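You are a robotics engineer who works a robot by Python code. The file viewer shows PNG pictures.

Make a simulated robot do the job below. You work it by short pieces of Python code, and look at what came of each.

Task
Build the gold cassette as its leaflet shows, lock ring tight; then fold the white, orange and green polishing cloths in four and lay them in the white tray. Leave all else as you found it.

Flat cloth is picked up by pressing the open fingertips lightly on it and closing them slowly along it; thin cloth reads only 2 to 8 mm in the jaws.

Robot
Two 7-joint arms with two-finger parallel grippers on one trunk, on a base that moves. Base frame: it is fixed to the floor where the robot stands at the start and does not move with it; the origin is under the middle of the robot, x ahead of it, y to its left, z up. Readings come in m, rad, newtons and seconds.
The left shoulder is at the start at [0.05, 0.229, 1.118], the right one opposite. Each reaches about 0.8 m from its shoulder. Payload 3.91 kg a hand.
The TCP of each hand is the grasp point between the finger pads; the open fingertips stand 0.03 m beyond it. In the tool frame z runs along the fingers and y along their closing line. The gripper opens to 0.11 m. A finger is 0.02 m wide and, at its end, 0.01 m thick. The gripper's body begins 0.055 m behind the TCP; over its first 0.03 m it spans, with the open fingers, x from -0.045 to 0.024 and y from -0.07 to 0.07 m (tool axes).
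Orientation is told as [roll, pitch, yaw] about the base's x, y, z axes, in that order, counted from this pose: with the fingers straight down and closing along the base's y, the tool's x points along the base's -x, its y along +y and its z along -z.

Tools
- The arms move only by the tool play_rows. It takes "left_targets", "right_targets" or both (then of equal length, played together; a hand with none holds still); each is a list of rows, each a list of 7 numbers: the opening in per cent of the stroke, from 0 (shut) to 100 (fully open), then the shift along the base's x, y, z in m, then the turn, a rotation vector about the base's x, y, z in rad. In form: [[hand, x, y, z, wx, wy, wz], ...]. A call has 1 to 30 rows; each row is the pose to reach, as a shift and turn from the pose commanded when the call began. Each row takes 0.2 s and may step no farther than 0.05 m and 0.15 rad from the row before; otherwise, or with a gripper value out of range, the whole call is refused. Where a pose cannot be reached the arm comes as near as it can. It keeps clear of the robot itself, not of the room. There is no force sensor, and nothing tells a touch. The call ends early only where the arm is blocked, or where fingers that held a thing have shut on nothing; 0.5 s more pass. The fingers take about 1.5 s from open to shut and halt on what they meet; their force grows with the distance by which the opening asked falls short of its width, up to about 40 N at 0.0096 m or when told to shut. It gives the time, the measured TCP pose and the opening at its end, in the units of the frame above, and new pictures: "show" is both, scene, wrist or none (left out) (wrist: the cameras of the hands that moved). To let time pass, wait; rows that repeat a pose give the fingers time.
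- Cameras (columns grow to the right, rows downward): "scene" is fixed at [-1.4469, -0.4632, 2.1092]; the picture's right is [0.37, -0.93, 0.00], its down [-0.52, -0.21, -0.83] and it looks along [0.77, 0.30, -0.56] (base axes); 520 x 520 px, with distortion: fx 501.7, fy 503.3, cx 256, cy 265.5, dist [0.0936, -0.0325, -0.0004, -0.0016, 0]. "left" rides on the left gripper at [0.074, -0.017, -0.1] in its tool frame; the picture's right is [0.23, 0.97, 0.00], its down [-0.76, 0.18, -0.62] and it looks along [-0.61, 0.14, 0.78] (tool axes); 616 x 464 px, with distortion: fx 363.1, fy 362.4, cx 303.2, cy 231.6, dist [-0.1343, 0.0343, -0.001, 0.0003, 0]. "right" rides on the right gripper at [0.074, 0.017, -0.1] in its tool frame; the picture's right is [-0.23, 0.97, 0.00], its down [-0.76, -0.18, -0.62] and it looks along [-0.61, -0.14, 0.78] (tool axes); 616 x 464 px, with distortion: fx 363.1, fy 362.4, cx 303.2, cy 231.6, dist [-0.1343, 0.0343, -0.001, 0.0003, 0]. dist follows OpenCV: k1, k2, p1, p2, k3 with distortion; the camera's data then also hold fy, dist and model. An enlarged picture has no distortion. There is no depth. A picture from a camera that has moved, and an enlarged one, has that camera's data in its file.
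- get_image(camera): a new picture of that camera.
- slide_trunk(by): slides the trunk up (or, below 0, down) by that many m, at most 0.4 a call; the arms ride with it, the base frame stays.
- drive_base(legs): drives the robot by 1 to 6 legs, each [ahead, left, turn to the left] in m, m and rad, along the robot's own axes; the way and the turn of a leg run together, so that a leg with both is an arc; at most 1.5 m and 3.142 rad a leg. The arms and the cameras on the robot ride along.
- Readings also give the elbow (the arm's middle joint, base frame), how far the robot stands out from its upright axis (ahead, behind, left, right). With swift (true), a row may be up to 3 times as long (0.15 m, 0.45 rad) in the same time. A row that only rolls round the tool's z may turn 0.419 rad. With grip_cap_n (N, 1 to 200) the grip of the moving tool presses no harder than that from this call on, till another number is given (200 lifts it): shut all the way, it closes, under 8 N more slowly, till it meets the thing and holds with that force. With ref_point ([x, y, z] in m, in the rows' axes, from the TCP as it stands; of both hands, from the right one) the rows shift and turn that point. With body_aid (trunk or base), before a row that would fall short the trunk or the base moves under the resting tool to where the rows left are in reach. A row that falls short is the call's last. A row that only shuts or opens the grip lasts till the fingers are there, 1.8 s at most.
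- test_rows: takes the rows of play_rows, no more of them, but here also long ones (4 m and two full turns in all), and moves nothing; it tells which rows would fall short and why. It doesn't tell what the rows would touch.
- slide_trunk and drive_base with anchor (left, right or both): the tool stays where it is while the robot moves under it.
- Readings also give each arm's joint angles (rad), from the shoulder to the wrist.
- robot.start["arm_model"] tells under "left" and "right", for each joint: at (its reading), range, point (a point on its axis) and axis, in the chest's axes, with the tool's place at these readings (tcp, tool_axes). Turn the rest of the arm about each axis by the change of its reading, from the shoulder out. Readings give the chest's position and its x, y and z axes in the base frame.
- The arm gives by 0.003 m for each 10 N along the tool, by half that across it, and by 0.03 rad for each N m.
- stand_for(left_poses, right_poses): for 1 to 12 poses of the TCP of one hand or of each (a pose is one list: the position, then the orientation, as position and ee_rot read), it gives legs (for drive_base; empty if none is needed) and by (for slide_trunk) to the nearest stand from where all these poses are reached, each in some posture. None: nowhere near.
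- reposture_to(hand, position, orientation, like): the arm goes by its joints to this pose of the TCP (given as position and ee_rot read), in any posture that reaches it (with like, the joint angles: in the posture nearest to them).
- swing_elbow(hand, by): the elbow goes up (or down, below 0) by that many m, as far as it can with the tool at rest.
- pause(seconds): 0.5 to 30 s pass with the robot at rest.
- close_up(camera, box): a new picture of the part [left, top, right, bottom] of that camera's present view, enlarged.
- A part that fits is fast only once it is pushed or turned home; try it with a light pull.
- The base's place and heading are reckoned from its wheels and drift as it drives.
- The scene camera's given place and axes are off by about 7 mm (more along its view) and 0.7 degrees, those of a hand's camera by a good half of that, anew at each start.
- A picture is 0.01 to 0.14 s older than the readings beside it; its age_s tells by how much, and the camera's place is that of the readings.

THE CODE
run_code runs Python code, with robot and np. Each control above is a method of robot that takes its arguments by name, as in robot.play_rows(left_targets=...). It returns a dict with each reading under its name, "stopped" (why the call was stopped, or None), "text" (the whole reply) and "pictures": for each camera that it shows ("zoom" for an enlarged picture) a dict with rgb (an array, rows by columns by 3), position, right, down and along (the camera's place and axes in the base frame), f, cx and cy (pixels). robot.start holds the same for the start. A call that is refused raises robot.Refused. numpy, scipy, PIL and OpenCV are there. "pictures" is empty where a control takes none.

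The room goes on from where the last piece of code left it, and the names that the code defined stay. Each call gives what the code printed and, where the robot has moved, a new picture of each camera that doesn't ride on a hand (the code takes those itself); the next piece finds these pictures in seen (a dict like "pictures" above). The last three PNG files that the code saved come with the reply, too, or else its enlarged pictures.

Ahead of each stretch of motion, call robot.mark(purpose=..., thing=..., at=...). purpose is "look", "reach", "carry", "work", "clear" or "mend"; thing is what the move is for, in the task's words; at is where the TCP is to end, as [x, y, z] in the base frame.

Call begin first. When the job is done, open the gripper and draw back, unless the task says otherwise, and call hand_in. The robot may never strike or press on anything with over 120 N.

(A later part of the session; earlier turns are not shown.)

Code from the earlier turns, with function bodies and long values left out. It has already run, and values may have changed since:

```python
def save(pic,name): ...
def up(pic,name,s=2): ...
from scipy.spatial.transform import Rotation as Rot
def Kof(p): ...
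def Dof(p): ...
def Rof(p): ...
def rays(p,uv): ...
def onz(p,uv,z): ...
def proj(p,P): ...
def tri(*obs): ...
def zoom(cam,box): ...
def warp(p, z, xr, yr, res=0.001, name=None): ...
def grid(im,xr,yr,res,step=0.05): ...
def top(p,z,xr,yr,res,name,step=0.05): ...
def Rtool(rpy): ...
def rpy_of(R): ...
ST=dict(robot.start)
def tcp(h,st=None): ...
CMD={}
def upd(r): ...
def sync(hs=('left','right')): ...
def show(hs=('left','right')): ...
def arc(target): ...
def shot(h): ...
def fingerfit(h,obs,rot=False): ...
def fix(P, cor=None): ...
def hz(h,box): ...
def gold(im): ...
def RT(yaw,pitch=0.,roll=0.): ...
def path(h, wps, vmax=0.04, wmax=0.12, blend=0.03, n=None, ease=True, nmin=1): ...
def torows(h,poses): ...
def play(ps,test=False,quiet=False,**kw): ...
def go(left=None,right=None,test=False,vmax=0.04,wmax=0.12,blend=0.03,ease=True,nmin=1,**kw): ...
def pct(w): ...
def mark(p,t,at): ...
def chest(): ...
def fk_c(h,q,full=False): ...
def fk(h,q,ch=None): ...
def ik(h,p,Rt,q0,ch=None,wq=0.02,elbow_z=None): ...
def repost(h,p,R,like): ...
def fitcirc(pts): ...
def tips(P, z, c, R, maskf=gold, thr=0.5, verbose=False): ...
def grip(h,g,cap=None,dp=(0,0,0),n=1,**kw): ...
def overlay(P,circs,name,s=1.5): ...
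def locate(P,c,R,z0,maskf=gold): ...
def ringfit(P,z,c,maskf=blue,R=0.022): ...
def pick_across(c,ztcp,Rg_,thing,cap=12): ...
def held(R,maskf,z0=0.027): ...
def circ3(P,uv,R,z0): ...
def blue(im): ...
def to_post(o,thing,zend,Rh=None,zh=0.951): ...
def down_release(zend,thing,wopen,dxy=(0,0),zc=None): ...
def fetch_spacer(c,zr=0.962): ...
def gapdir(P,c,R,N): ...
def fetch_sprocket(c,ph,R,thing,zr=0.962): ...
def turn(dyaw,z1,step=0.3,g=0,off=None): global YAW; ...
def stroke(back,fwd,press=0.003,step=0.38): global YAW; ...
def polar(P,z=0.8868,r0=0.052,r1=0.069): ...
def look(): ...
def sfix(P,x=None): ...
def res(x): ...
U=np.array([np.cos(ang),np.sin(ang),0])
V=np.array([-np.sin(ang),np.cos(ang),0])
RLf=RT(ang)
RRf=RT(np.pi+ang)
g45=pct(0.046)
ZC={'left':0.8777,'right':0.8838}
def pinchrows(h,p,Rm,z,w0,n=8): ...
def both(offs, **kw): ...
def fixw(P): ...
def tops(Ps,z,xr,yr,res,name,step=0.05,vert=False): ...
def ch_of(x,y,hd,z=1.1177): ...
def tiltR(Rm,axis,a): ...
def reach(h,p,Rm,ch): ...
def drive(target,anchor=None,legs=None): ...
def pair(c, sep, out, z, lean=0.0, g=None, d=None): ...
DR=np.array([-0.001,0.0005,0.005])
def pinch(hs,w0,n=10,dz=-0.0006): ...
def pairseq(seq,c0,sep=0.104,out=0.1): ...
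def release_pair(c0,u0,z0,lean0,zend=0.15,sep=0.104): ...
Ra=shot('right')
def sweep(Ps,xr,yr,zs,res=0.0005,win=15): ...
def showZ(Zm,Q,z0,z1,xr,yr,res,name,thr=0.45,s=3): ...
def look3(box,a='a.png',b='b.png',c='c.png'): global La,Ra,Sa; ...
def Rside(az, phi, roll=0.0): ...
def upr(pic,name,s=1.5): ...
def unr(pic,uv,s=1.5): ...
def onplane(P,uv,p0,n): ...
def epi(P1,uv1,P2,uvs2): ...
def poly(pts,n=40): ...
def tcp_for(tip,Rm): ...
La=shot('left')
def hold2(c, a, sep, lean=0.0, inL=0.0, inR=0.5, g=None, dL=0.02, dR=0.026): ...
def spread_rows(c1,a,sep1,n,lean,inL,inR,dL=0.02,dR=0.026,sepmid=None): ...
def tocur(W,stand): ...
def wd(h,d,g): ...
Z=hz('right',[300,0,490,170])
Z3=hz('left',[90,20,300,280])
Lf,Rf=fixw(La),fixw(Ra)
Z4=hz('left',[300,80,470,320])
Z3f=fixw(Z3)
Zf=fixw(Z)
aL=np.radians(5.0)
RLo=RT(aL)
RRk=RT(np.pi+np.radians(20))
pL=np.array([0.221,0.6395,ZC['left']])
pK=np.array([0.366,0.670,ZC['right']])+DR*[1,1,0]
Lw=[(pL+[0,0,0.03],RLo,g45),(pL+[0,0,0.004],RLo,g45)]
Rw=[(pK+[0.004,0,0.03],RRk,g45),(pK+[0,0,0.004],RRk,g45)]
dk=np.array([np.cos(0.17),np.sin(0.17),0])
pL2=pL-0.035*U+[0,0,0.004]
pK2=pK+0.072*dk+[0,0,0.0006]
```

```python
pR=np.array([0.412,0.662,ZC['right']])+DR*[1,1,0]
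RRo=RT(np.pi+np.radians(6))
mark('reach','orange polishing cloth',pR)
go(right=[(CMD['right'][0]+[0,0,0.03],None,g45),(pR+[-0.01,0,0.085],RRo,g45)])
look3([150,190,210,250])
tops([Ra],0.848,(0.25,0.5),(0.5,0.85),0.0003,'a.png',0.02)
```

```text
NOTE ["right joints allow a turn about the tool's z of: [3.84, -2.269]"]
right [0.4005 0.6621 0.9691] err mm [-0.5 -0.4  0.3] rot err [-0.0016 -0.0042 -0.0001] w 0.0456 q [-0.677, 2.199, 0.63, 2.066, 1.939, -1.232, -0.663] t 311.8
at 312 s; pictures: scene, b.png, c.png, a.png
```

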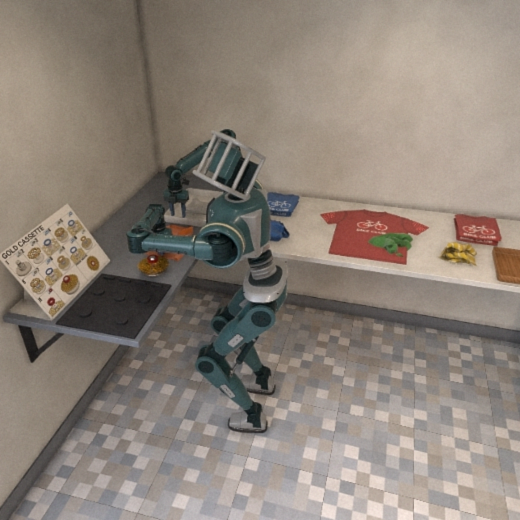

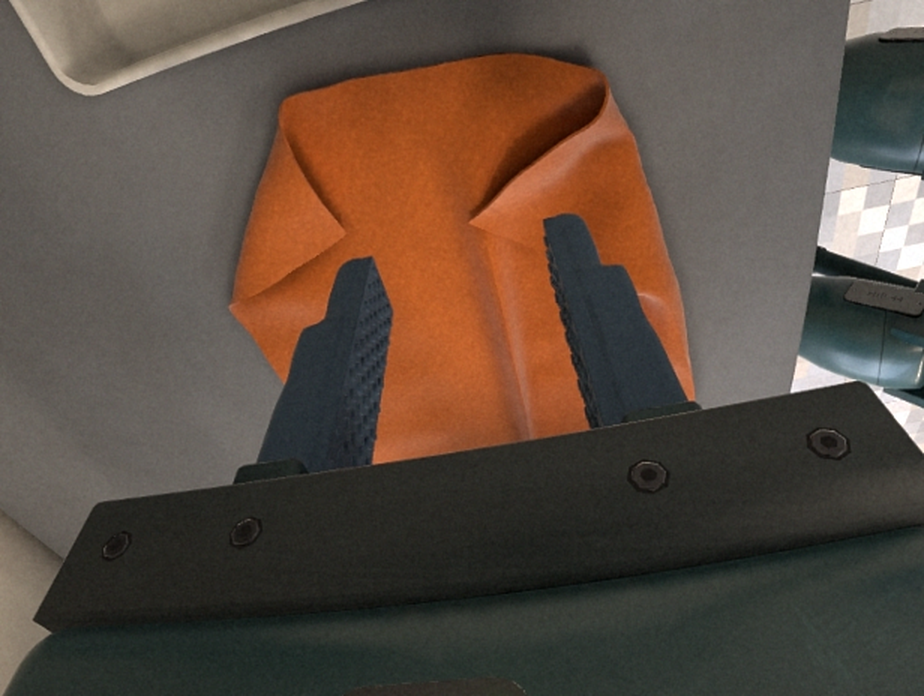

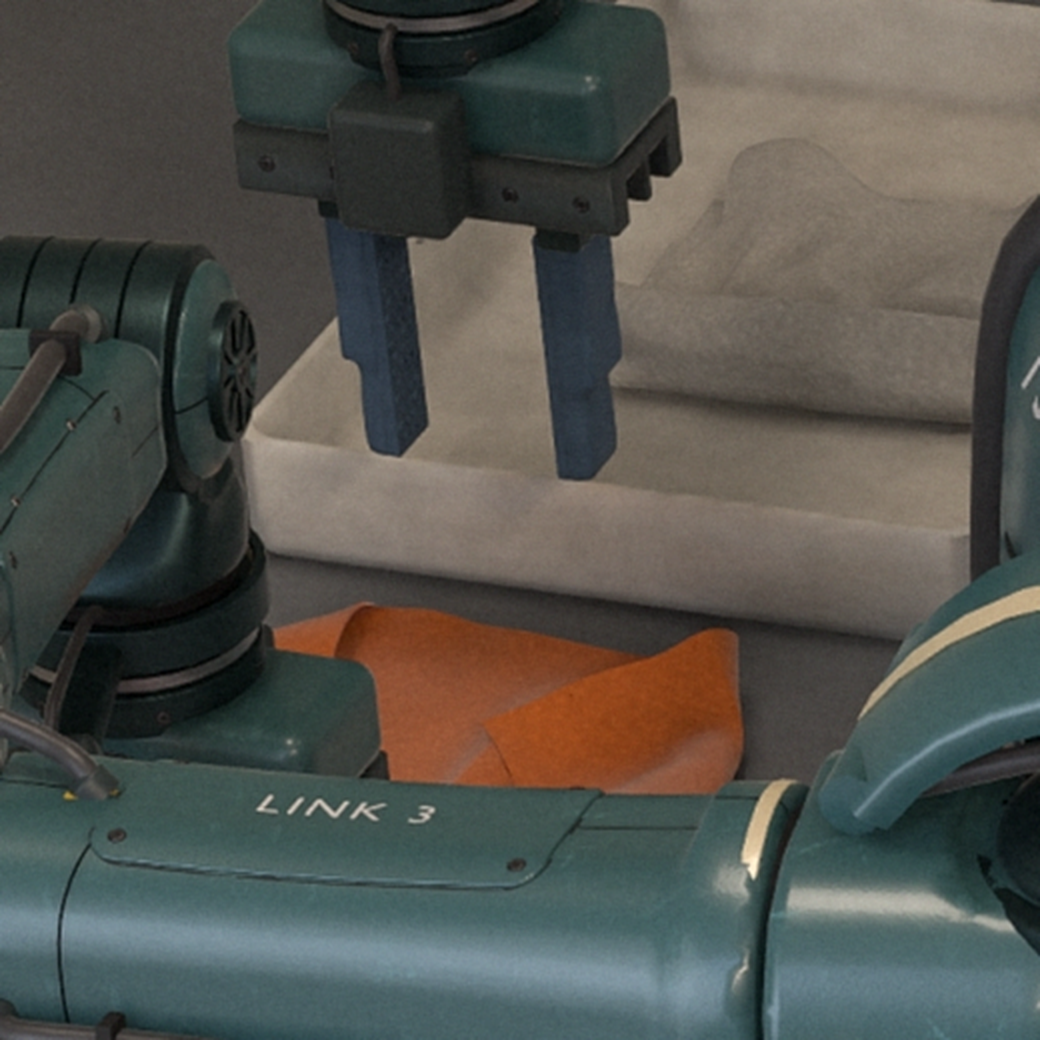

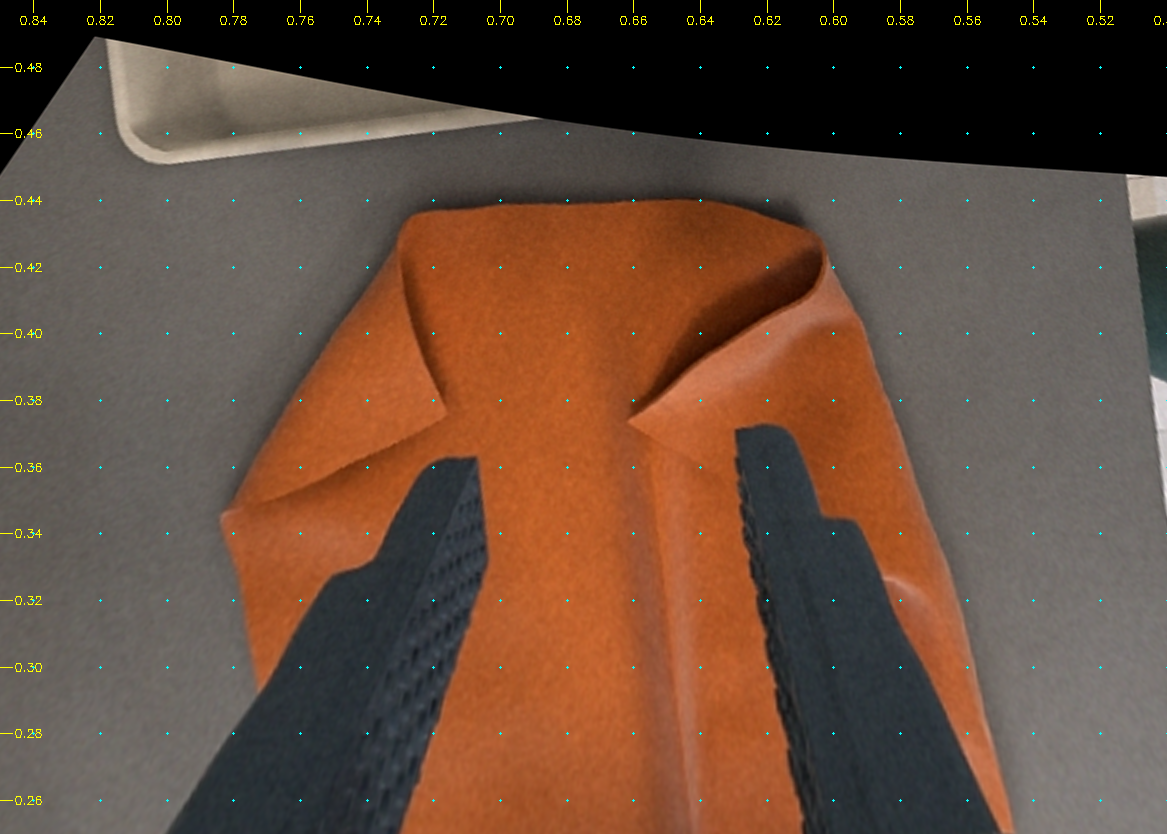

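```python
pR=np.array([0.422,0.657,ZC['right']])+DR*[1,1,0]
g40=pct(0.042)
mark('reach','orange polishing cloth',pR)
go(right=[(pR+[0.001,0,0.025],RRo,g40),(pR+[0,0,0.004],RRo,g40),(pR+[0,0,-0.0012],RRo,g40)],vmax=0.025)
Z=hz('right',[150,40,470,280]);up(Z,'a.png',1.5)
```

```text
NOTE ["right joints allow a turn about the tool's z of: [3.84, -2.269]"]
right [0.421  0.6577 0.8839] err mm [0.  0.2 1.3] rot err [ 0.0043 -0.0026 -0.0001] w 0.0416 q [-0.834, 2.168, 0.517, 2.093, 1.731, -1.038, -0.621] t 313.9
at 314 s; pictures: scene, a.png
```

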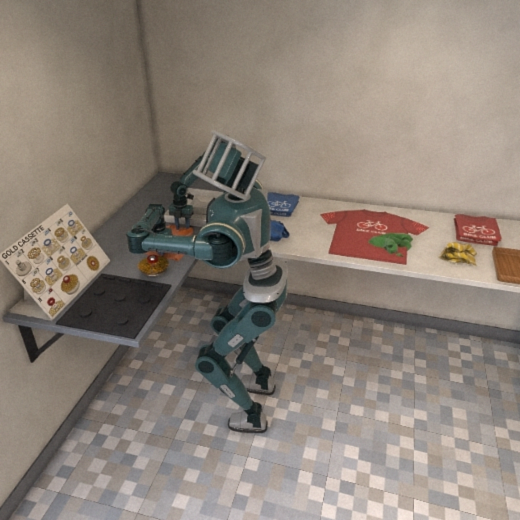

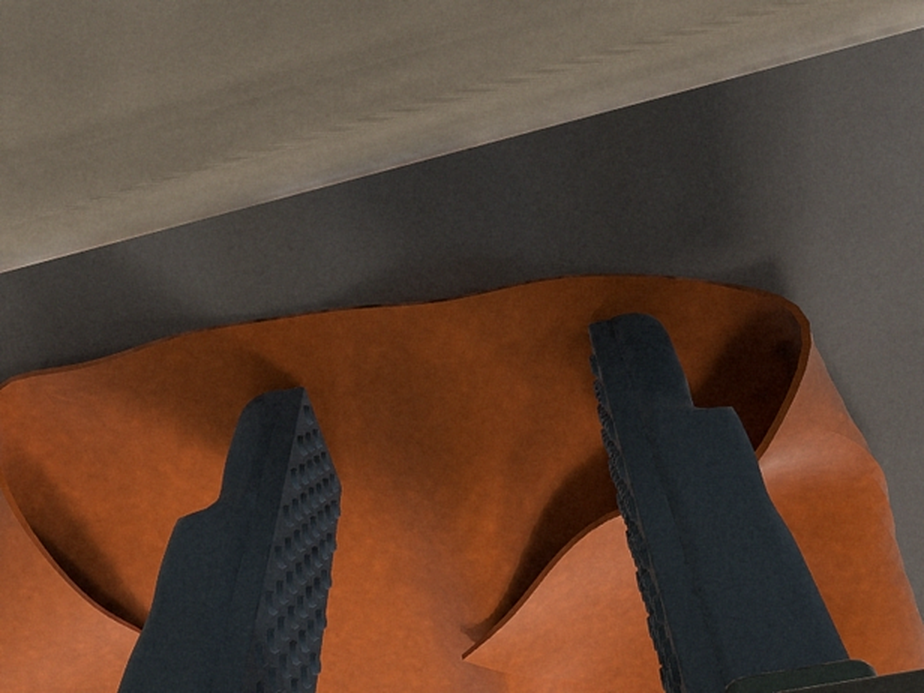

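```python
mark('work','orange polishing cloth',pR)
play({'right':[(pR+[0,0,-0.0016],RRo,pct(0.021)),(pR+[0,0,-0.0016],RRo,0)]})
bl=np.array([pL2[0],pL2[1],0]);br=np.array([pR[0],pR[1],0])-0.002*U
if ST['right_width']>0.0018:
    mark('work','orange polishing cloth',bl+0.06*V+[0,0,ZC['left']+0.175])
    both([(0.0,0.03,0),(0.02,0.11,0),(0.06,0.175,0)],vmax=0.03)
    look3([120,170,240,290])
```

```text
NOTE ["right joints allow a turn about the tool's z of: [3.84, -2.269]"]
right [0.4207 0.6581 0.8839] err mm [-0.3  0.6  1.7] rot err [ 0.002   0.0002 -0.0001] w 0.0027 q [-0.836, 2.166, 0.517, 2.087, 1.738, -1.037, -0.628] t 319.9
NOTE ["left joints allow a turn about the tool's z of: [2.443, -3.491]", "right joints allow a turn about the tool's z of: [4.014, -2.094]"]
left [0.1806 0.6956 1.053 ] err mm [ 0.3861 -0.1271  0.3   ] rot err [-0.0003  0.003   0.0015] w 0.0026 q [1.815, -0.014, -1.487, 1.199, 1.772, -1.735, -0.422] t 322.0
right [0.413  0.7168 1.0588] err mm [-0.0507 -0.2047  0.    ] rot err [-0.0002  0.002  -0.0019] w 0.0026 q [-0.625, 2.278, 0.724, 1.758, 2.115, -1.443, -0.873] t 322.0
at 323 s; pictures: scene, a.png, b.png, c.png
```

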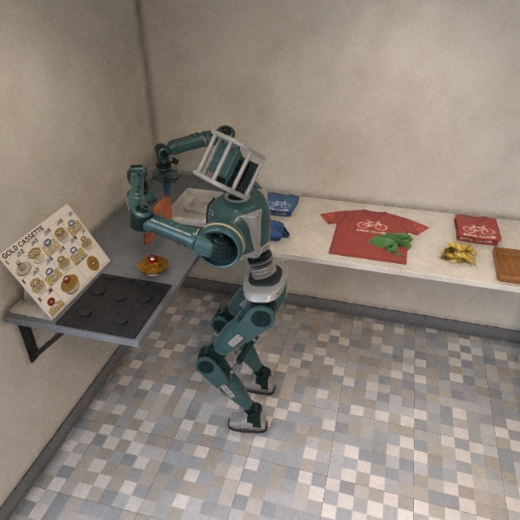

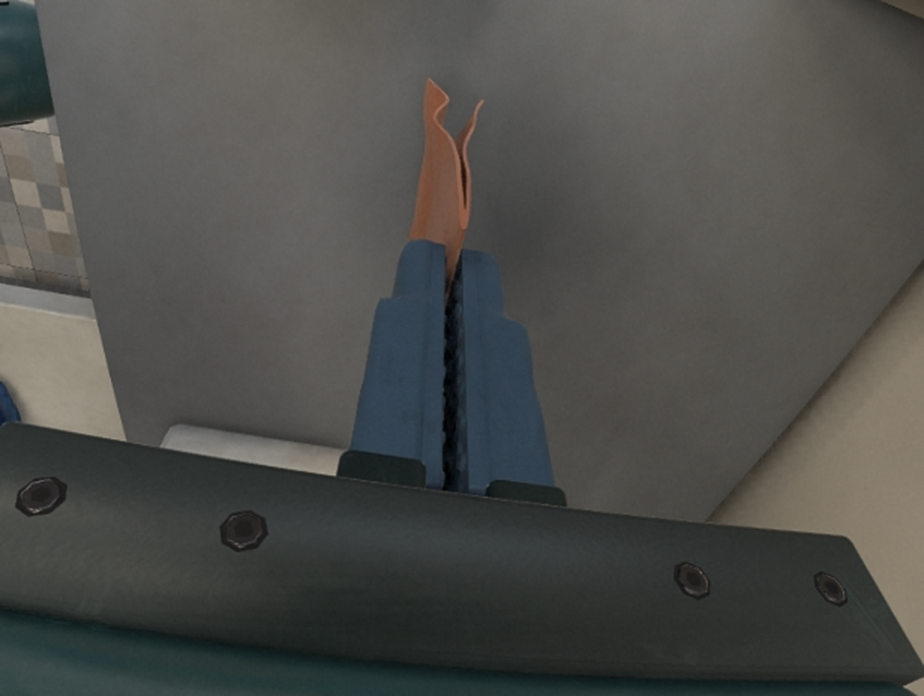

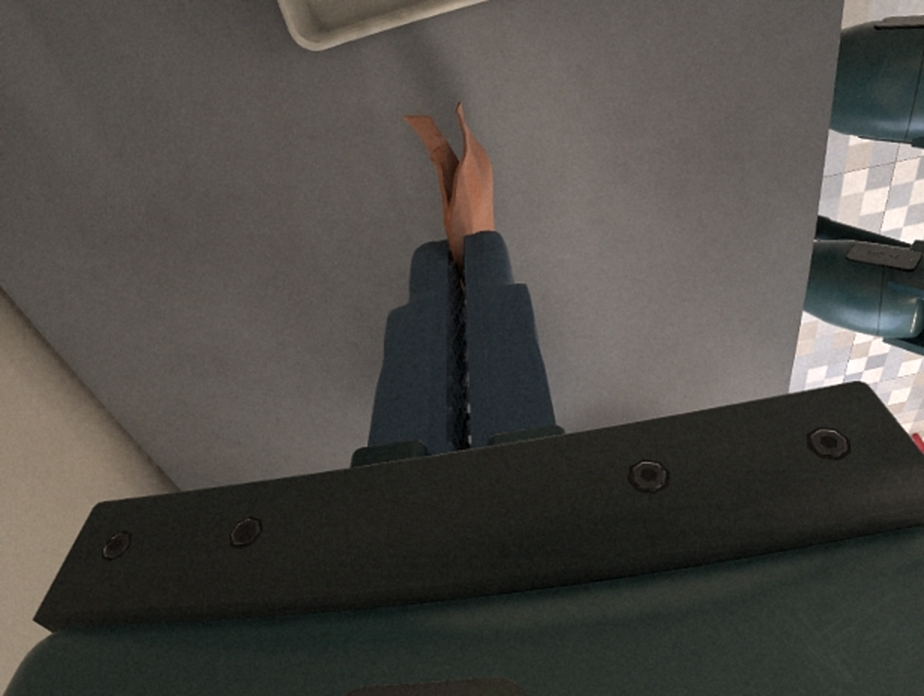

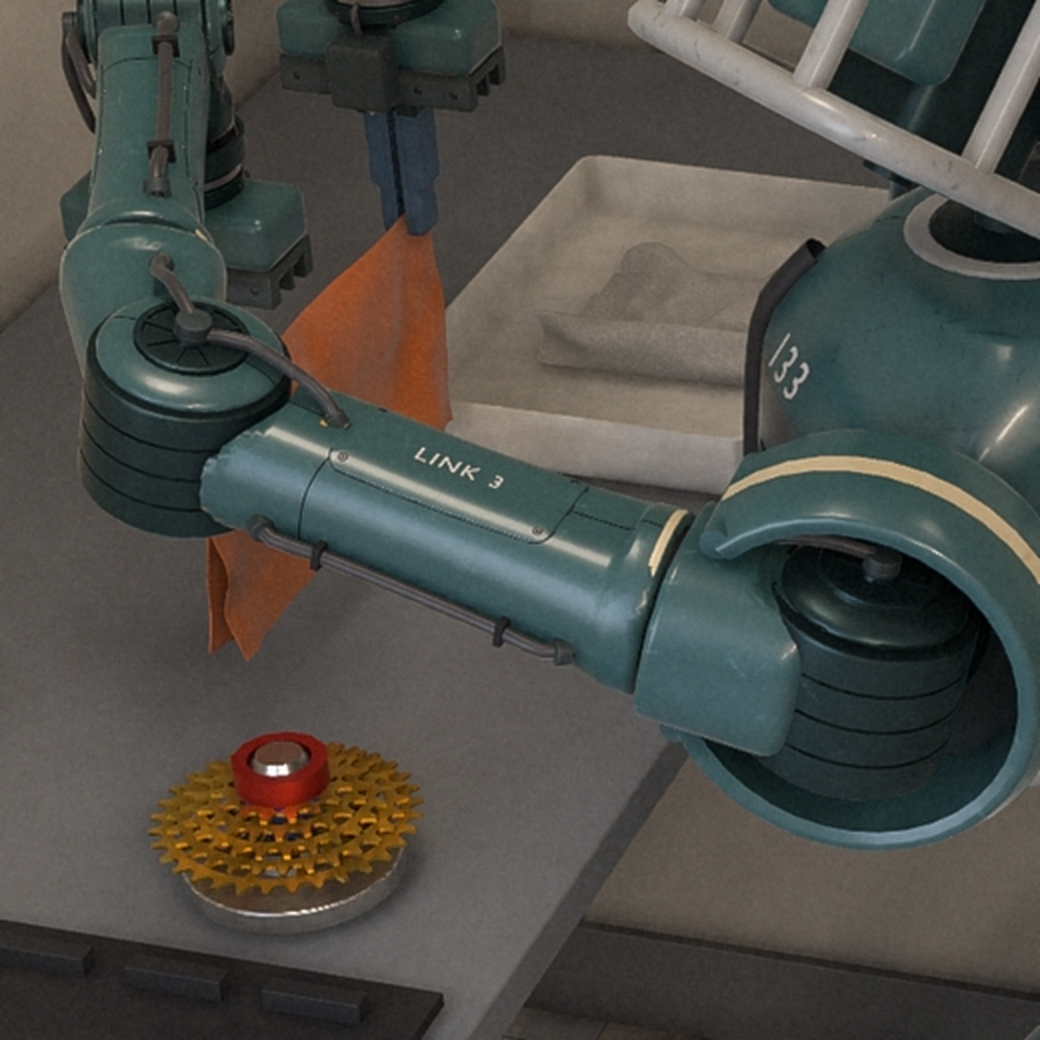

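```python
lay1=[(0.05,0.135,0.03),(-0.015,0.068,0.18),(-0.07,0.022,0.3),(-0.092,0.010,0.3)]
r=both(lay1,test=True,vmax=0.022,blend=0.012)
if 'every row' in r['text']:
    mark('work','orange polishing cloth',bl-0.092*V+[0,0,ZC['left']+0.01])
    both(lay1,vmax=0.022,blend=0.012)
    look3([120,170,240,290])
```

```text
right hand would fall short: row 11, 12, 13 (row 11: joint 4 at its end (1 is at the shoulder); short by 0.015 m and 0.017 rad; the last pose is in reach with the trunk moved by 0.1 m; with body_aid the robot looks for a place from which the rows are in reach)
at 324 s; pictures: scene
```

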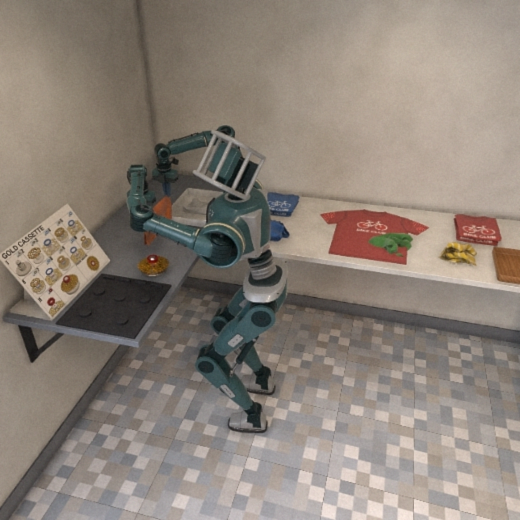

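```python
sh=0.06
lay1=[(0.05+sh,0.142,0.05),(0.04+sh,0.125,0.06),(-0.015+sh,0.068,0.16),(-0.07+sh,0.022,0.25),(-0.092+sh,0.009,0.25)]
rel=[(-0.093+sh,0.0095,0.25,pct(0.012)),(-0.097+sh,0.011,0.25,pct(0.026)),(-0.102+sh,0.016,0.24,pct(0.04)),(-0.106+sh,0.035,0.2,g45),(-0.095+sh,0.07,0.12,g45)]
r=both(lay1+rel,test=True,vmax=0.022,blend=0.0)
if 'every row' in r['text']:
    mark('work','orange polishing cloth',bl+lay1[-1][0]*V+[0,0,ZC['left']+0.01])
    both(lay1,vmax=0.022,blend=0.012)
    look3([120,170,240,290])
```

```text
every row is in reach
NOTE ["left joints allow a turn about the tool's z of: [3.142, -3.142]", "right joints allow a turn about the tool's z of: [3.316, -2.793]"]
left [0.1895 0.6047 0.8863] err mm [ 0.1487  0.518  -0.4   ] rot err [-0.0062  0.0014  0.0005] w 0.0026 q [1.632, 0.091, -1.761, 1.847, 1.333, -1.405, 0.127] t 327.5
right [0.422  0.6257 0.8927] err mm [-0.1881  0.2404 -0.1   ] rot err [-0.0002  0.002  -0.0049] w 0.0026 q [-0.663, 1.995, 0.393, 2.386, 1.316, -1.025, -0.314] t 327.5
at 327 s; pictures: scene, a.png, b.png, c.png
```

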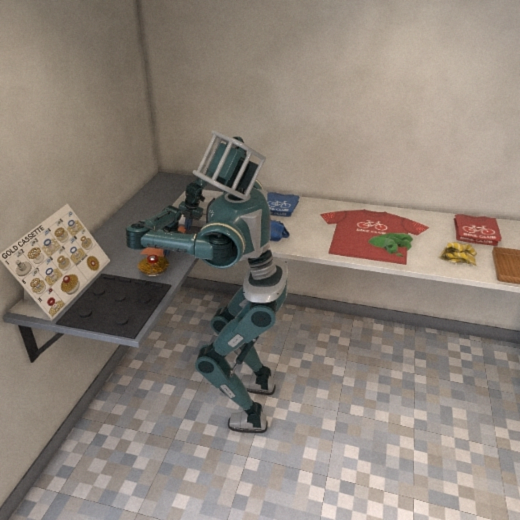

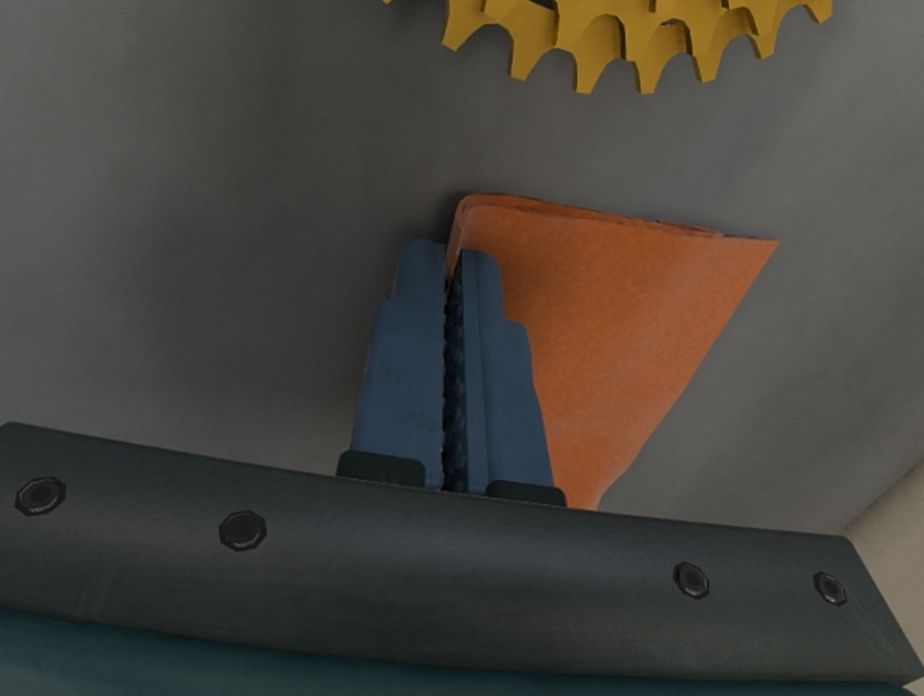

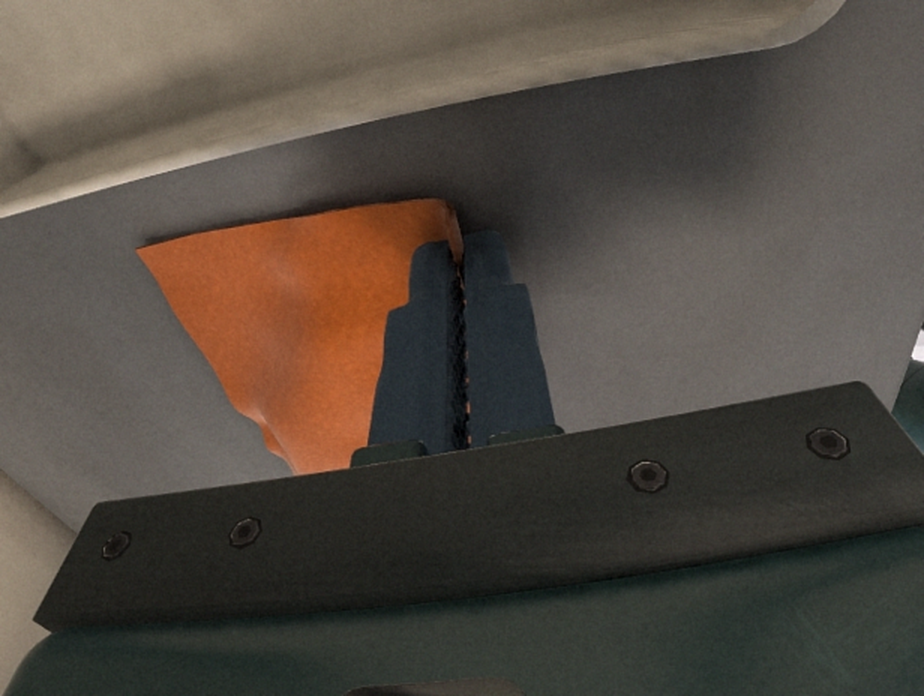

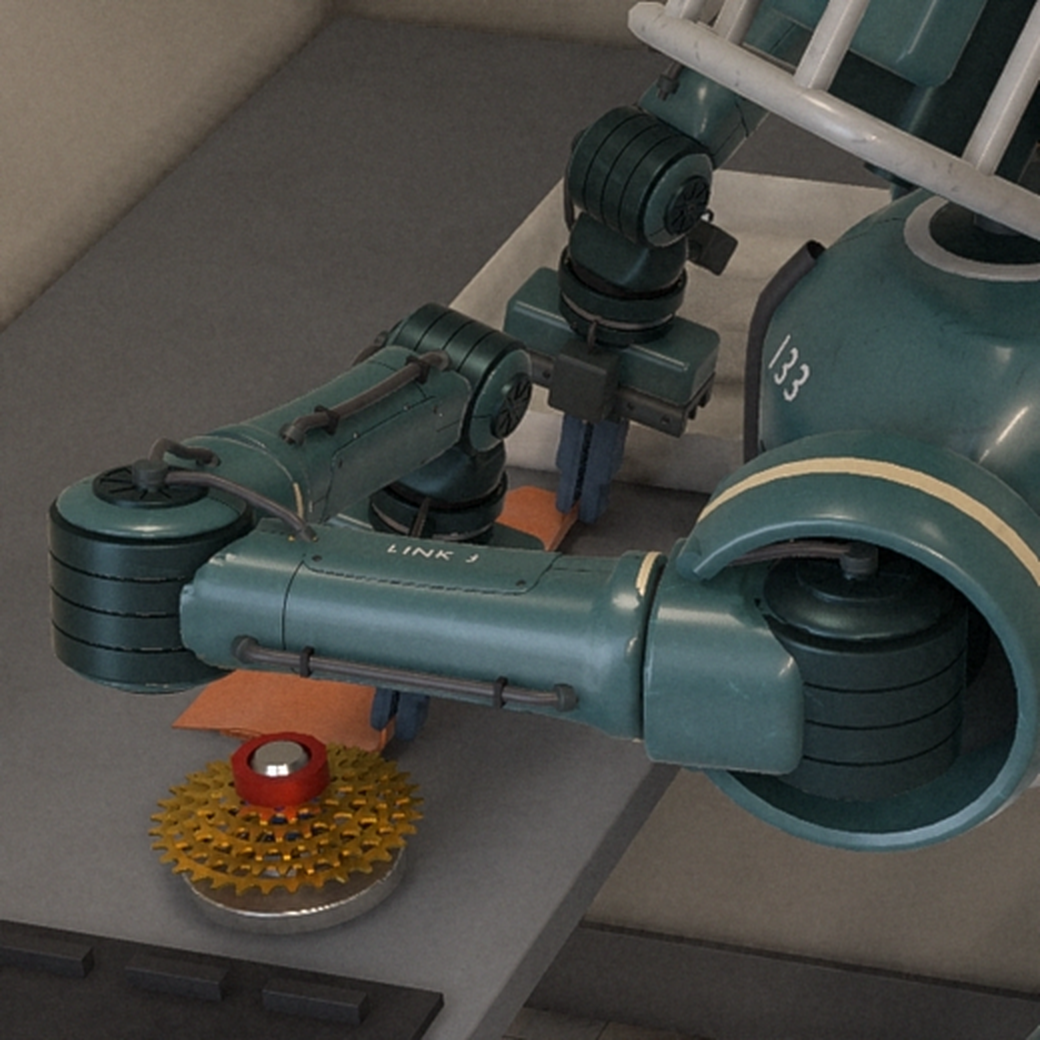

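```python
Z=hz('left',[430,120,530,195]);up(Z,'a.png',1.5)
Z2=hz('left',[290,110,450,230]);up(Z2,'b.png',1.5)
Z3=hz('right',[70,120,320,320]);up(Z3,'c.png',1.5)
Lf=fixw(La)
print(onz(Lf,np.array([779,241])/1.5,0.849),onz(Lf,np.array([722,233])/1.5,0.847),onz(fixw(Ra),np.array([135,248])/1.5,0.849))
```

```text
[0.158  0.7263 0.849 ] [0.1615 0.7023 0.847 ] [0.4237 0.7608 0.849 ]
at 327 s; pictures: a.png, b.png, c.png
```

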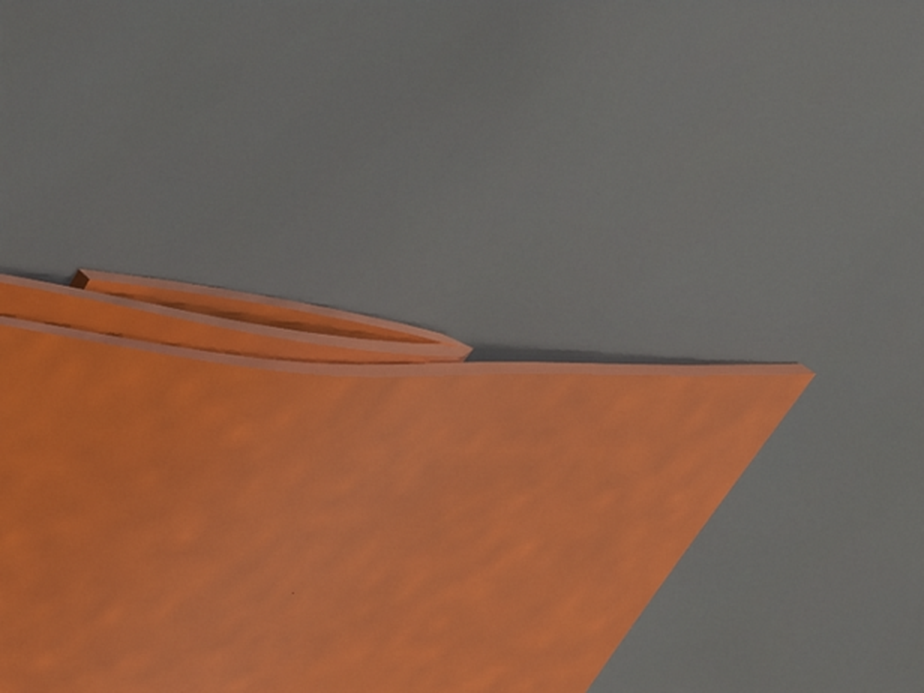

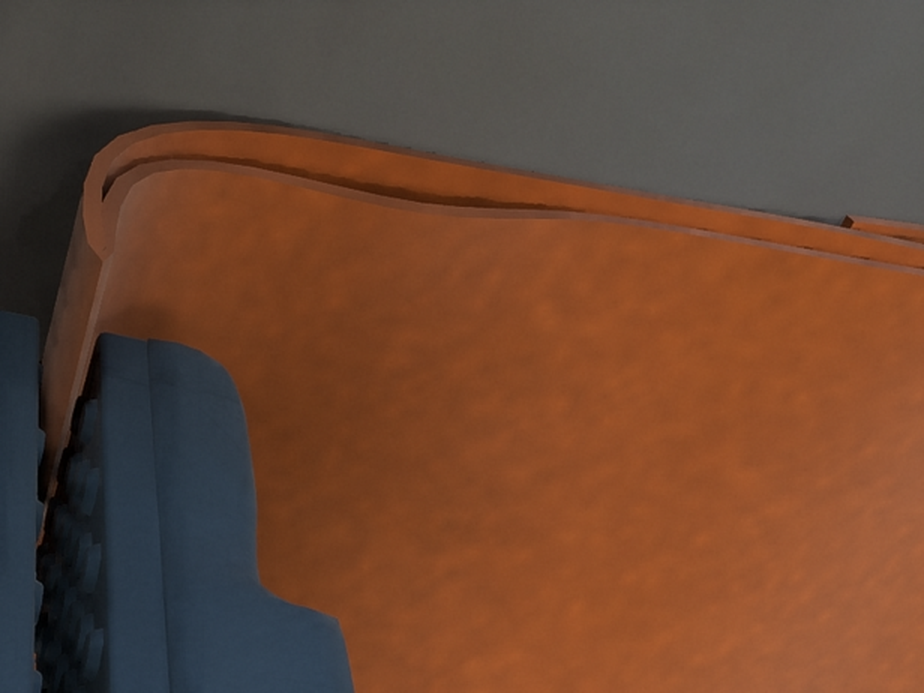

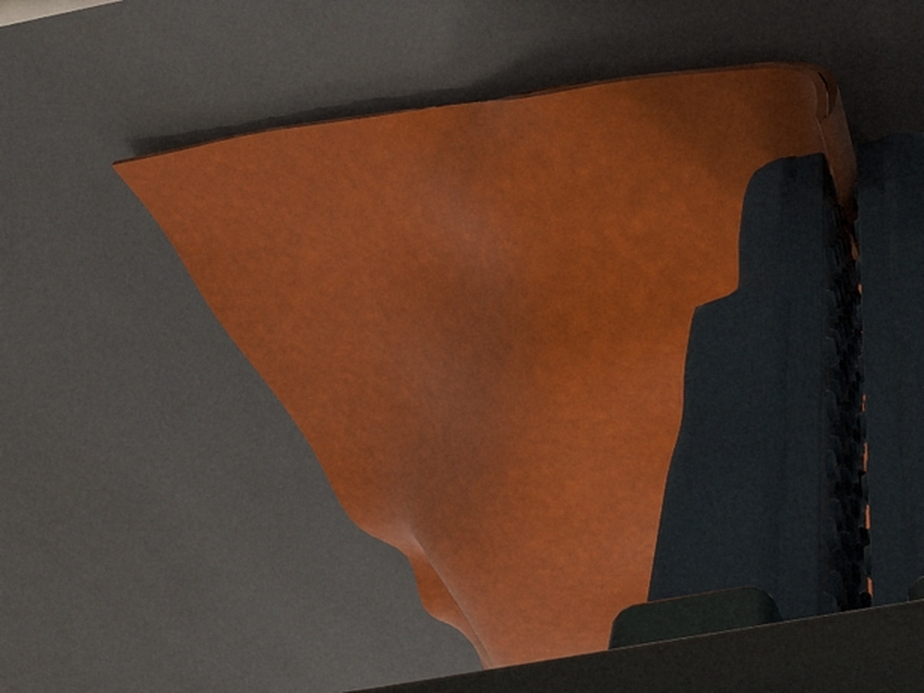

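```python
upw=[(0.02,0.06,0.2),(0.10,0.135,0.15),(0.15,0.145,0.15)]
lay1=[(0.14,0.122,0.15),(0.085,0.098,0.18),(0.02,0.048,0.22),(-0.032,0.009,0.25)]
r=both(upw+lay1,test=True,vmax=0.03,blend=0.0)
if 'every row' in r['text']:
    mark('mend','orange polishing cloth',bl+0.15*V+[0,0,ZC['left']+0.145])
    both(upw,vmax=0.035,blend=0.02)
    La=shot('left');Z=hz('left',[200,20,400,200]);up(Z,'a.png',1.5)
    Z2=hz('right',[200,20,400,200]);up(Z2,'b.png',1.5)
    Sa=zoom('scene',[110,190,190,270]);up(Sa,'c.png',2)
```

```text
every row is in reach
NOTE ["left joints allow a turn about the tool's z of: [2.269, -3.665]", "right joints allow a turn about the tool's z of: [4.014, -2.094]"]
left [0.1714 0.7861 1.023 ] err mm [0.1249 0.8179 0.3   ] rot err [ 0.0002 -0.002  -0.0015] w 0.0026 q [1.766, -0.14, -1.566, 0.845, 1.614, -1.588, -0.677] t 329.7
right [0.4037 0.8065 1.0286] err mm [-0.4119 -0.0597 -0.2   ] rot err [0.0037 0.0034 0.0021] w 0.0026 q [-0.812, 2.4, 0.73, 1.52, 2.044, -1.234, -0.972] t 329.7
at 331 s; pictures: scene, a.png, b.png, c.png
```

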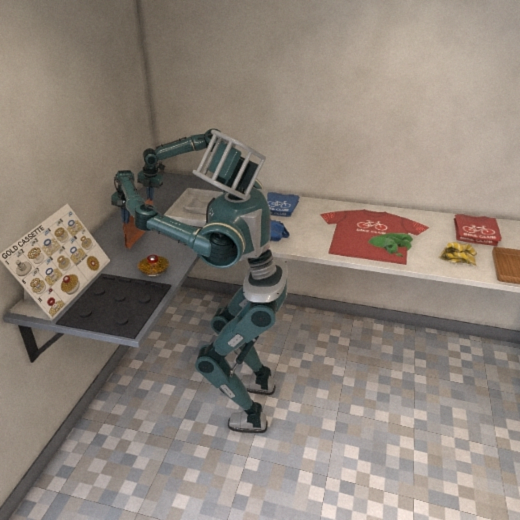

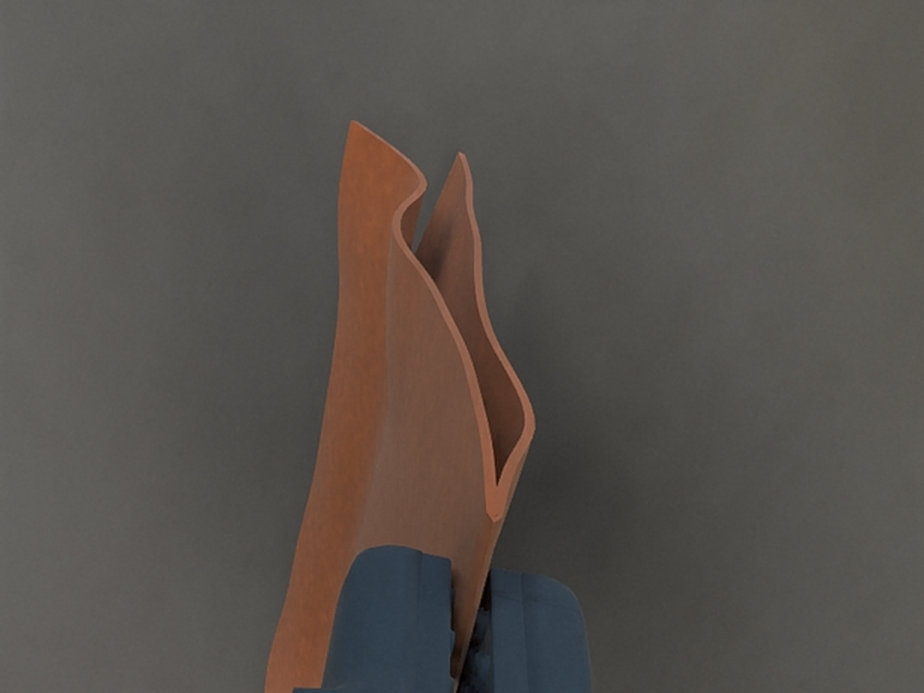

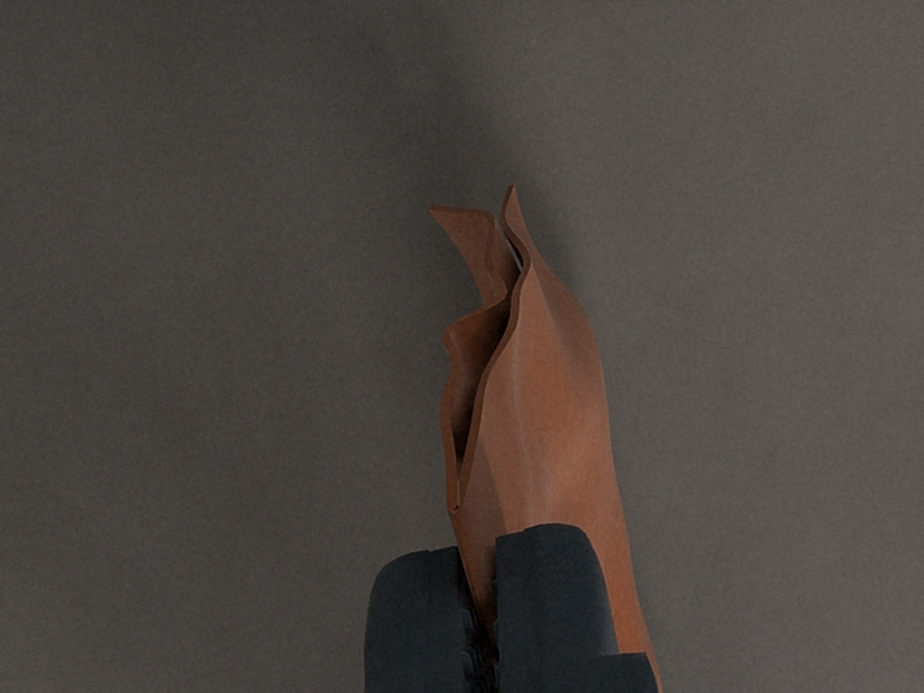

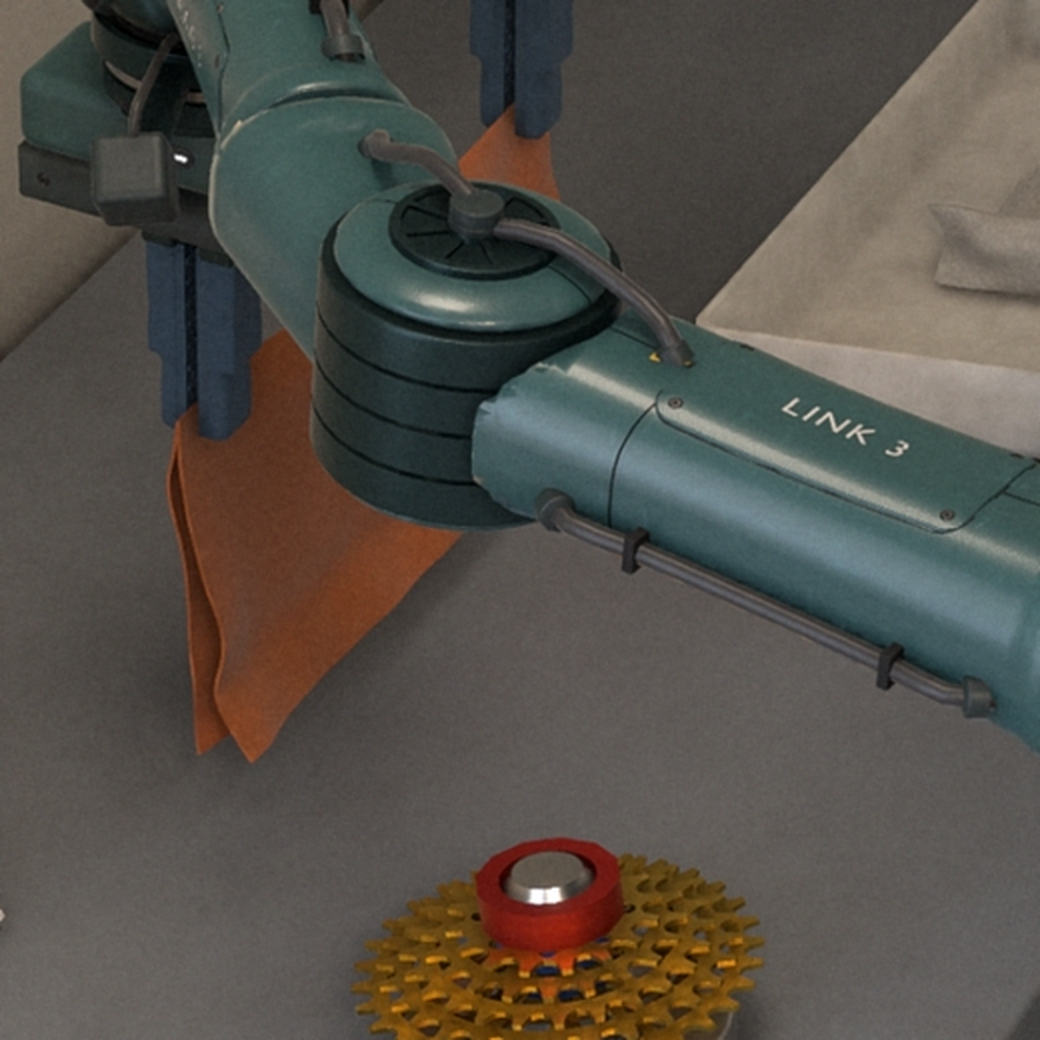

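```python
print(tri((fix(Z),np.array([353,122])/1.5),(sfix(Sa),np.array([253,762])/2)))
print(tri((fix(Z),np.array([461,153])/1.5),(sfix(Sa),np.array([198,754])/2)))
print(tri((fix(Z),np.array([425,186])/1.5),(sfix(Sa),np.array([215,700])/2)))
for test in ([(0.175,0.135,0.25),(0.165,0.122,0.25),(0.12,0.113,0.25),(0.07,0.09,0.25),(0.015,0.046,0.25),(-0.032,0.009,0.25)],):
    both(test,test=True)
```

```text
(array([0.1512, 0.7812, 0.8678]), array([0.0031, 0.0031]))
(array([0.1497, 0.8014, 0.8676]), array([0.0019, 0.0019]))
(array([0.1516, 0.7922, 0.8908]), array([0.0022, 0.0022]))
every row is in reach
at 331 s; pictures: scene
```

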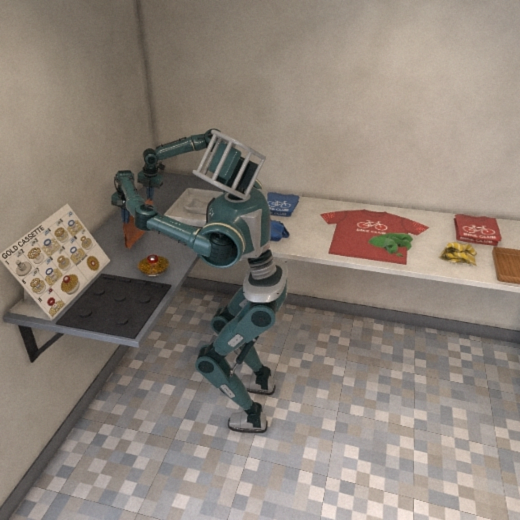

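```python
lay1=[(0.147,0.125,0.15),(0.105,0.114,0.17),(0.06,0.092,0.2),(0.01,0.048,0.23),(-0.032,0.009,0.25)]
mark('work','orange polishing cloth',bl-0.032*V+[0,0,ZC['left']+0.009])
both(lay1,vmax=0.018,blend=0.005)
La=shot('left');Ra=shot('right')
Z=hz('left',[290,100,550,300]);up(Z,'a.png',1.5)
Z3=hz('right',[70,120,320,320]);up(Z3,'b.png',1.5)
```

```text
NOTE ["left joints allow a turn about the tool's z of: [3.142, -3.142]", "right joints allow a turn about the tool's z of: [3.316, -2.793]"]
left [0.19   0.6051 0.8866] err mm [ 0.6487  0.918  -0.1   ] rot err [0.0007 0.0031 0.0005] w 0.0026 q [1.63, 0.089, -1.761, 1.848, 1.323, -1.408, 0.134] t 334.5
right [0.4217 0.6257 0.8928] err mm [-0.4881  0.2404  0.    ] rot err [ 0.     -0.      0.0001] w 0.0026 q [-0.651, 2.012, 0.374, 2.386, 1.319, -1.007, -0.314] t 334.5
at 335 s; pictures: scene, a.png, b.png
```

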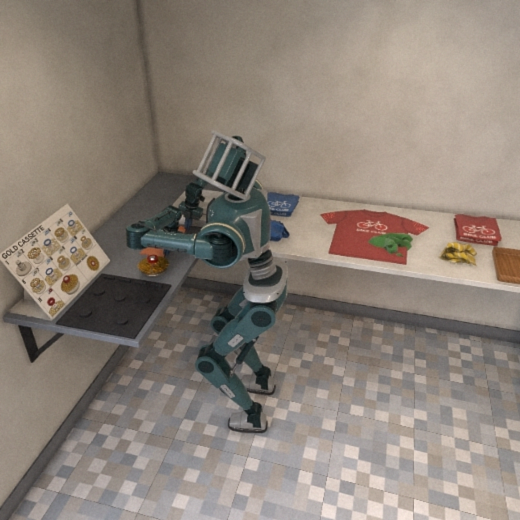

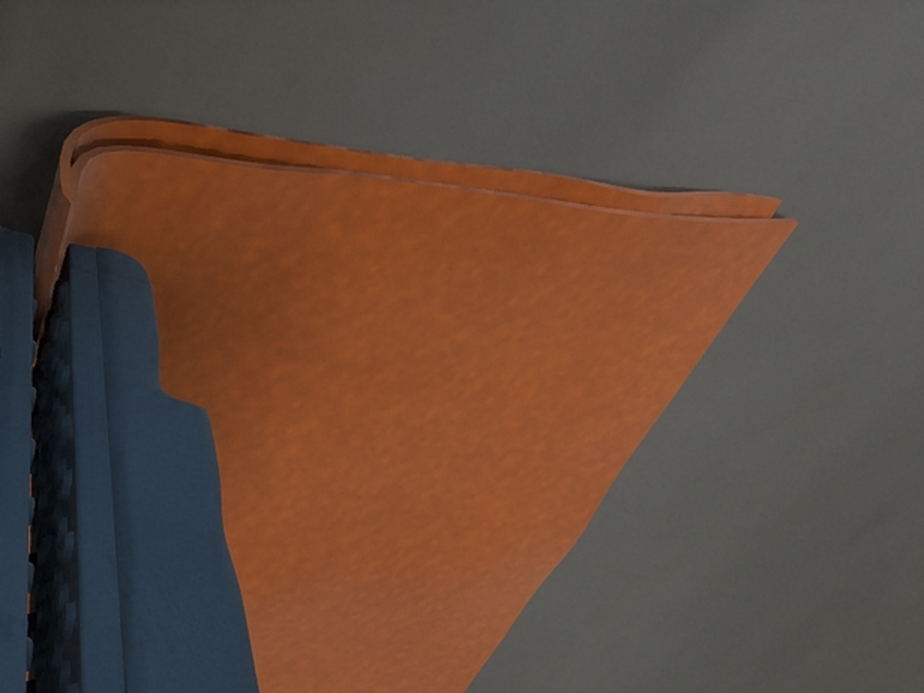

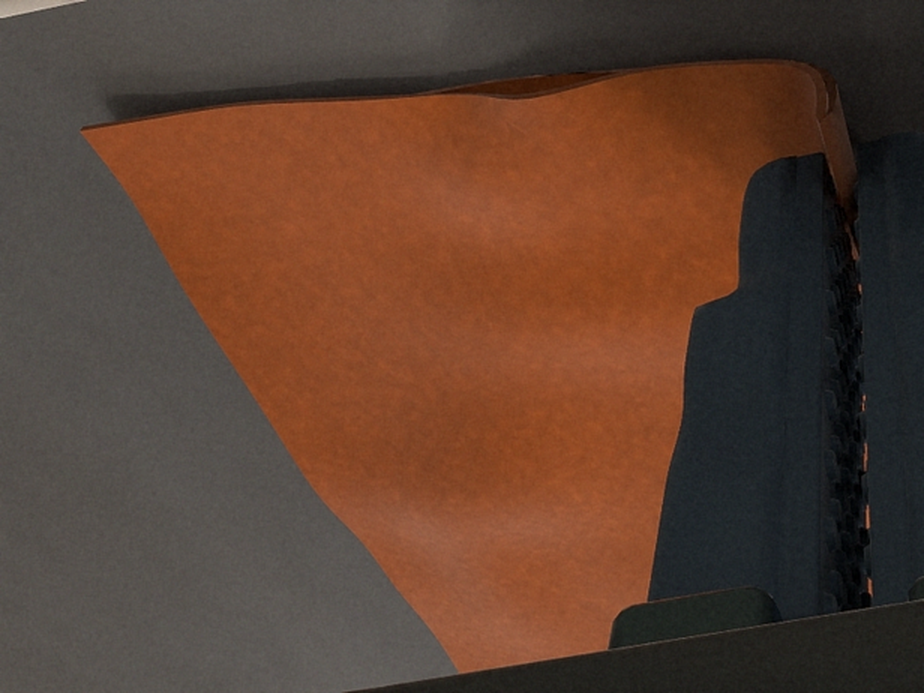

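```python
def rows_both(offs):
    return {h:[(b+o[0]*V+[0,0,ZC[h]+o[1]],Rot.from_rotvec(U*o[2]).as_matrix()@Rm,o[3]) for o in offs] for h,b,Rm in (('left',bl,RLf),('right',br,RRf))}
e0=-0.032
rel=[(e0-0.001,0.0095,0.25,pct(0.012)),(e0-0.005,0.011,0.25,pct(0.026)),(e0-0.010,0.016,0.24,pct(0.04)),(e0-0.013,0.034,0.2,g45),(e0-0.006,0.066,0.12,g45),(e0+0.01,0.10,0.04,g45),(e0+0.02,0.115,0.0,g45)]
mark('clear','orange polishing cloth',bl+(e0+0.02)*V+[0,0,ZC['left']+0.115])
play(rows_both(rel))
look3([120,170,240,290])
tops([La,Ra],0.85,(0.12,0.48),(0.55,0.82),0.0004,'c.png',0.02)
p,Rm=CMD['right'];q=np.array(ST['right_joint angles'])
for ez in np.arange(ST['right_elbow'][2],0.9,-0.03):
    q,e,er=ik('right',p,Rm,q,elbow_z=ez);print(round(ez,2),np.round(q,2),round(e,4),round(er,3))
```

```text
NOTE ["left joints allow a turn about the tool's z of: [2.793, -3.665]", "right joints allow a turn about the tool's z of: [4.014, -2.269]"]
left [0.1868 0.624  0.993 ] err mm [-0.5649 -0.0831  0.3   ] rot err [-0.0018 -0.0022  0.0015] w 0.0459 q [1.737, 0.091, -1.536, 1.597, 1.738, -1.614, -0.148] t 337.2
right [0.4205 0.646  0.9984] err mm [ 0.2983  0.6393 -0.4   ] rot err [0.0048 0.0025 0.0021] w 0.0461 q [-0.492, 2.14, 0.538, 2.115, 1.988, -1.295, -0.707] t 337.2
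1.26 [-0.5   2.14  0.54  2.11  1.99 -1.3  -0.7 ] 0.0 0.0
1.23 [-0.63  2.05  0.72  2.11  1.92 -1.41 -0.66] 0.0 0.0
1.2 [-0.81  1.98  0.95  2.11  1.86 -1.51 -0.63] 0.0 0.0
1.17 [-1.05  1.93  1.24  2.11  1.8  -1.61 -0.6 ] 0.0 0.0
1.14 [-1.15  1.92  1.35  2.12  1.78 -1.65 -0.59] 0.0003 0.002
1.11 [-1.15  1.92  1.35  2.12  1.78 -1.65 -0.59] 0.0008 0.004
1.08 [-1.15  1.91  1.35  2.12  1.78 -1.64 -0.59] 0.0013 0.006
1.05 [-1.15  1.91  1.35  2.12  1.78 -1.64 -0.59] 0.0018 0.008
1.02 [-1.15  1.91  1.35  2.12  1.78 -1.64 -0.6 ] 0.0023 0.011
0.99 [-1.15  1.9   1.35  2.13  1.78 -1.64 -0.6 ] 0.0028 0.013
0.96 [-1.15  1.9   1.35  2.13  1.78 -1.64 -0.6 ] 0.0033 0.015
0.93 [-1.15  1.9   1.35  2.13  1.78 -1.64 -0.6 ] 0.0038 0.018
0.9 [-1.15  1.89  1.36  2.13  1.78 -1.64 -0.6 ] 0.0043 0.02
at 337 s; pictures: scene, a.png, b.png, c.png
```

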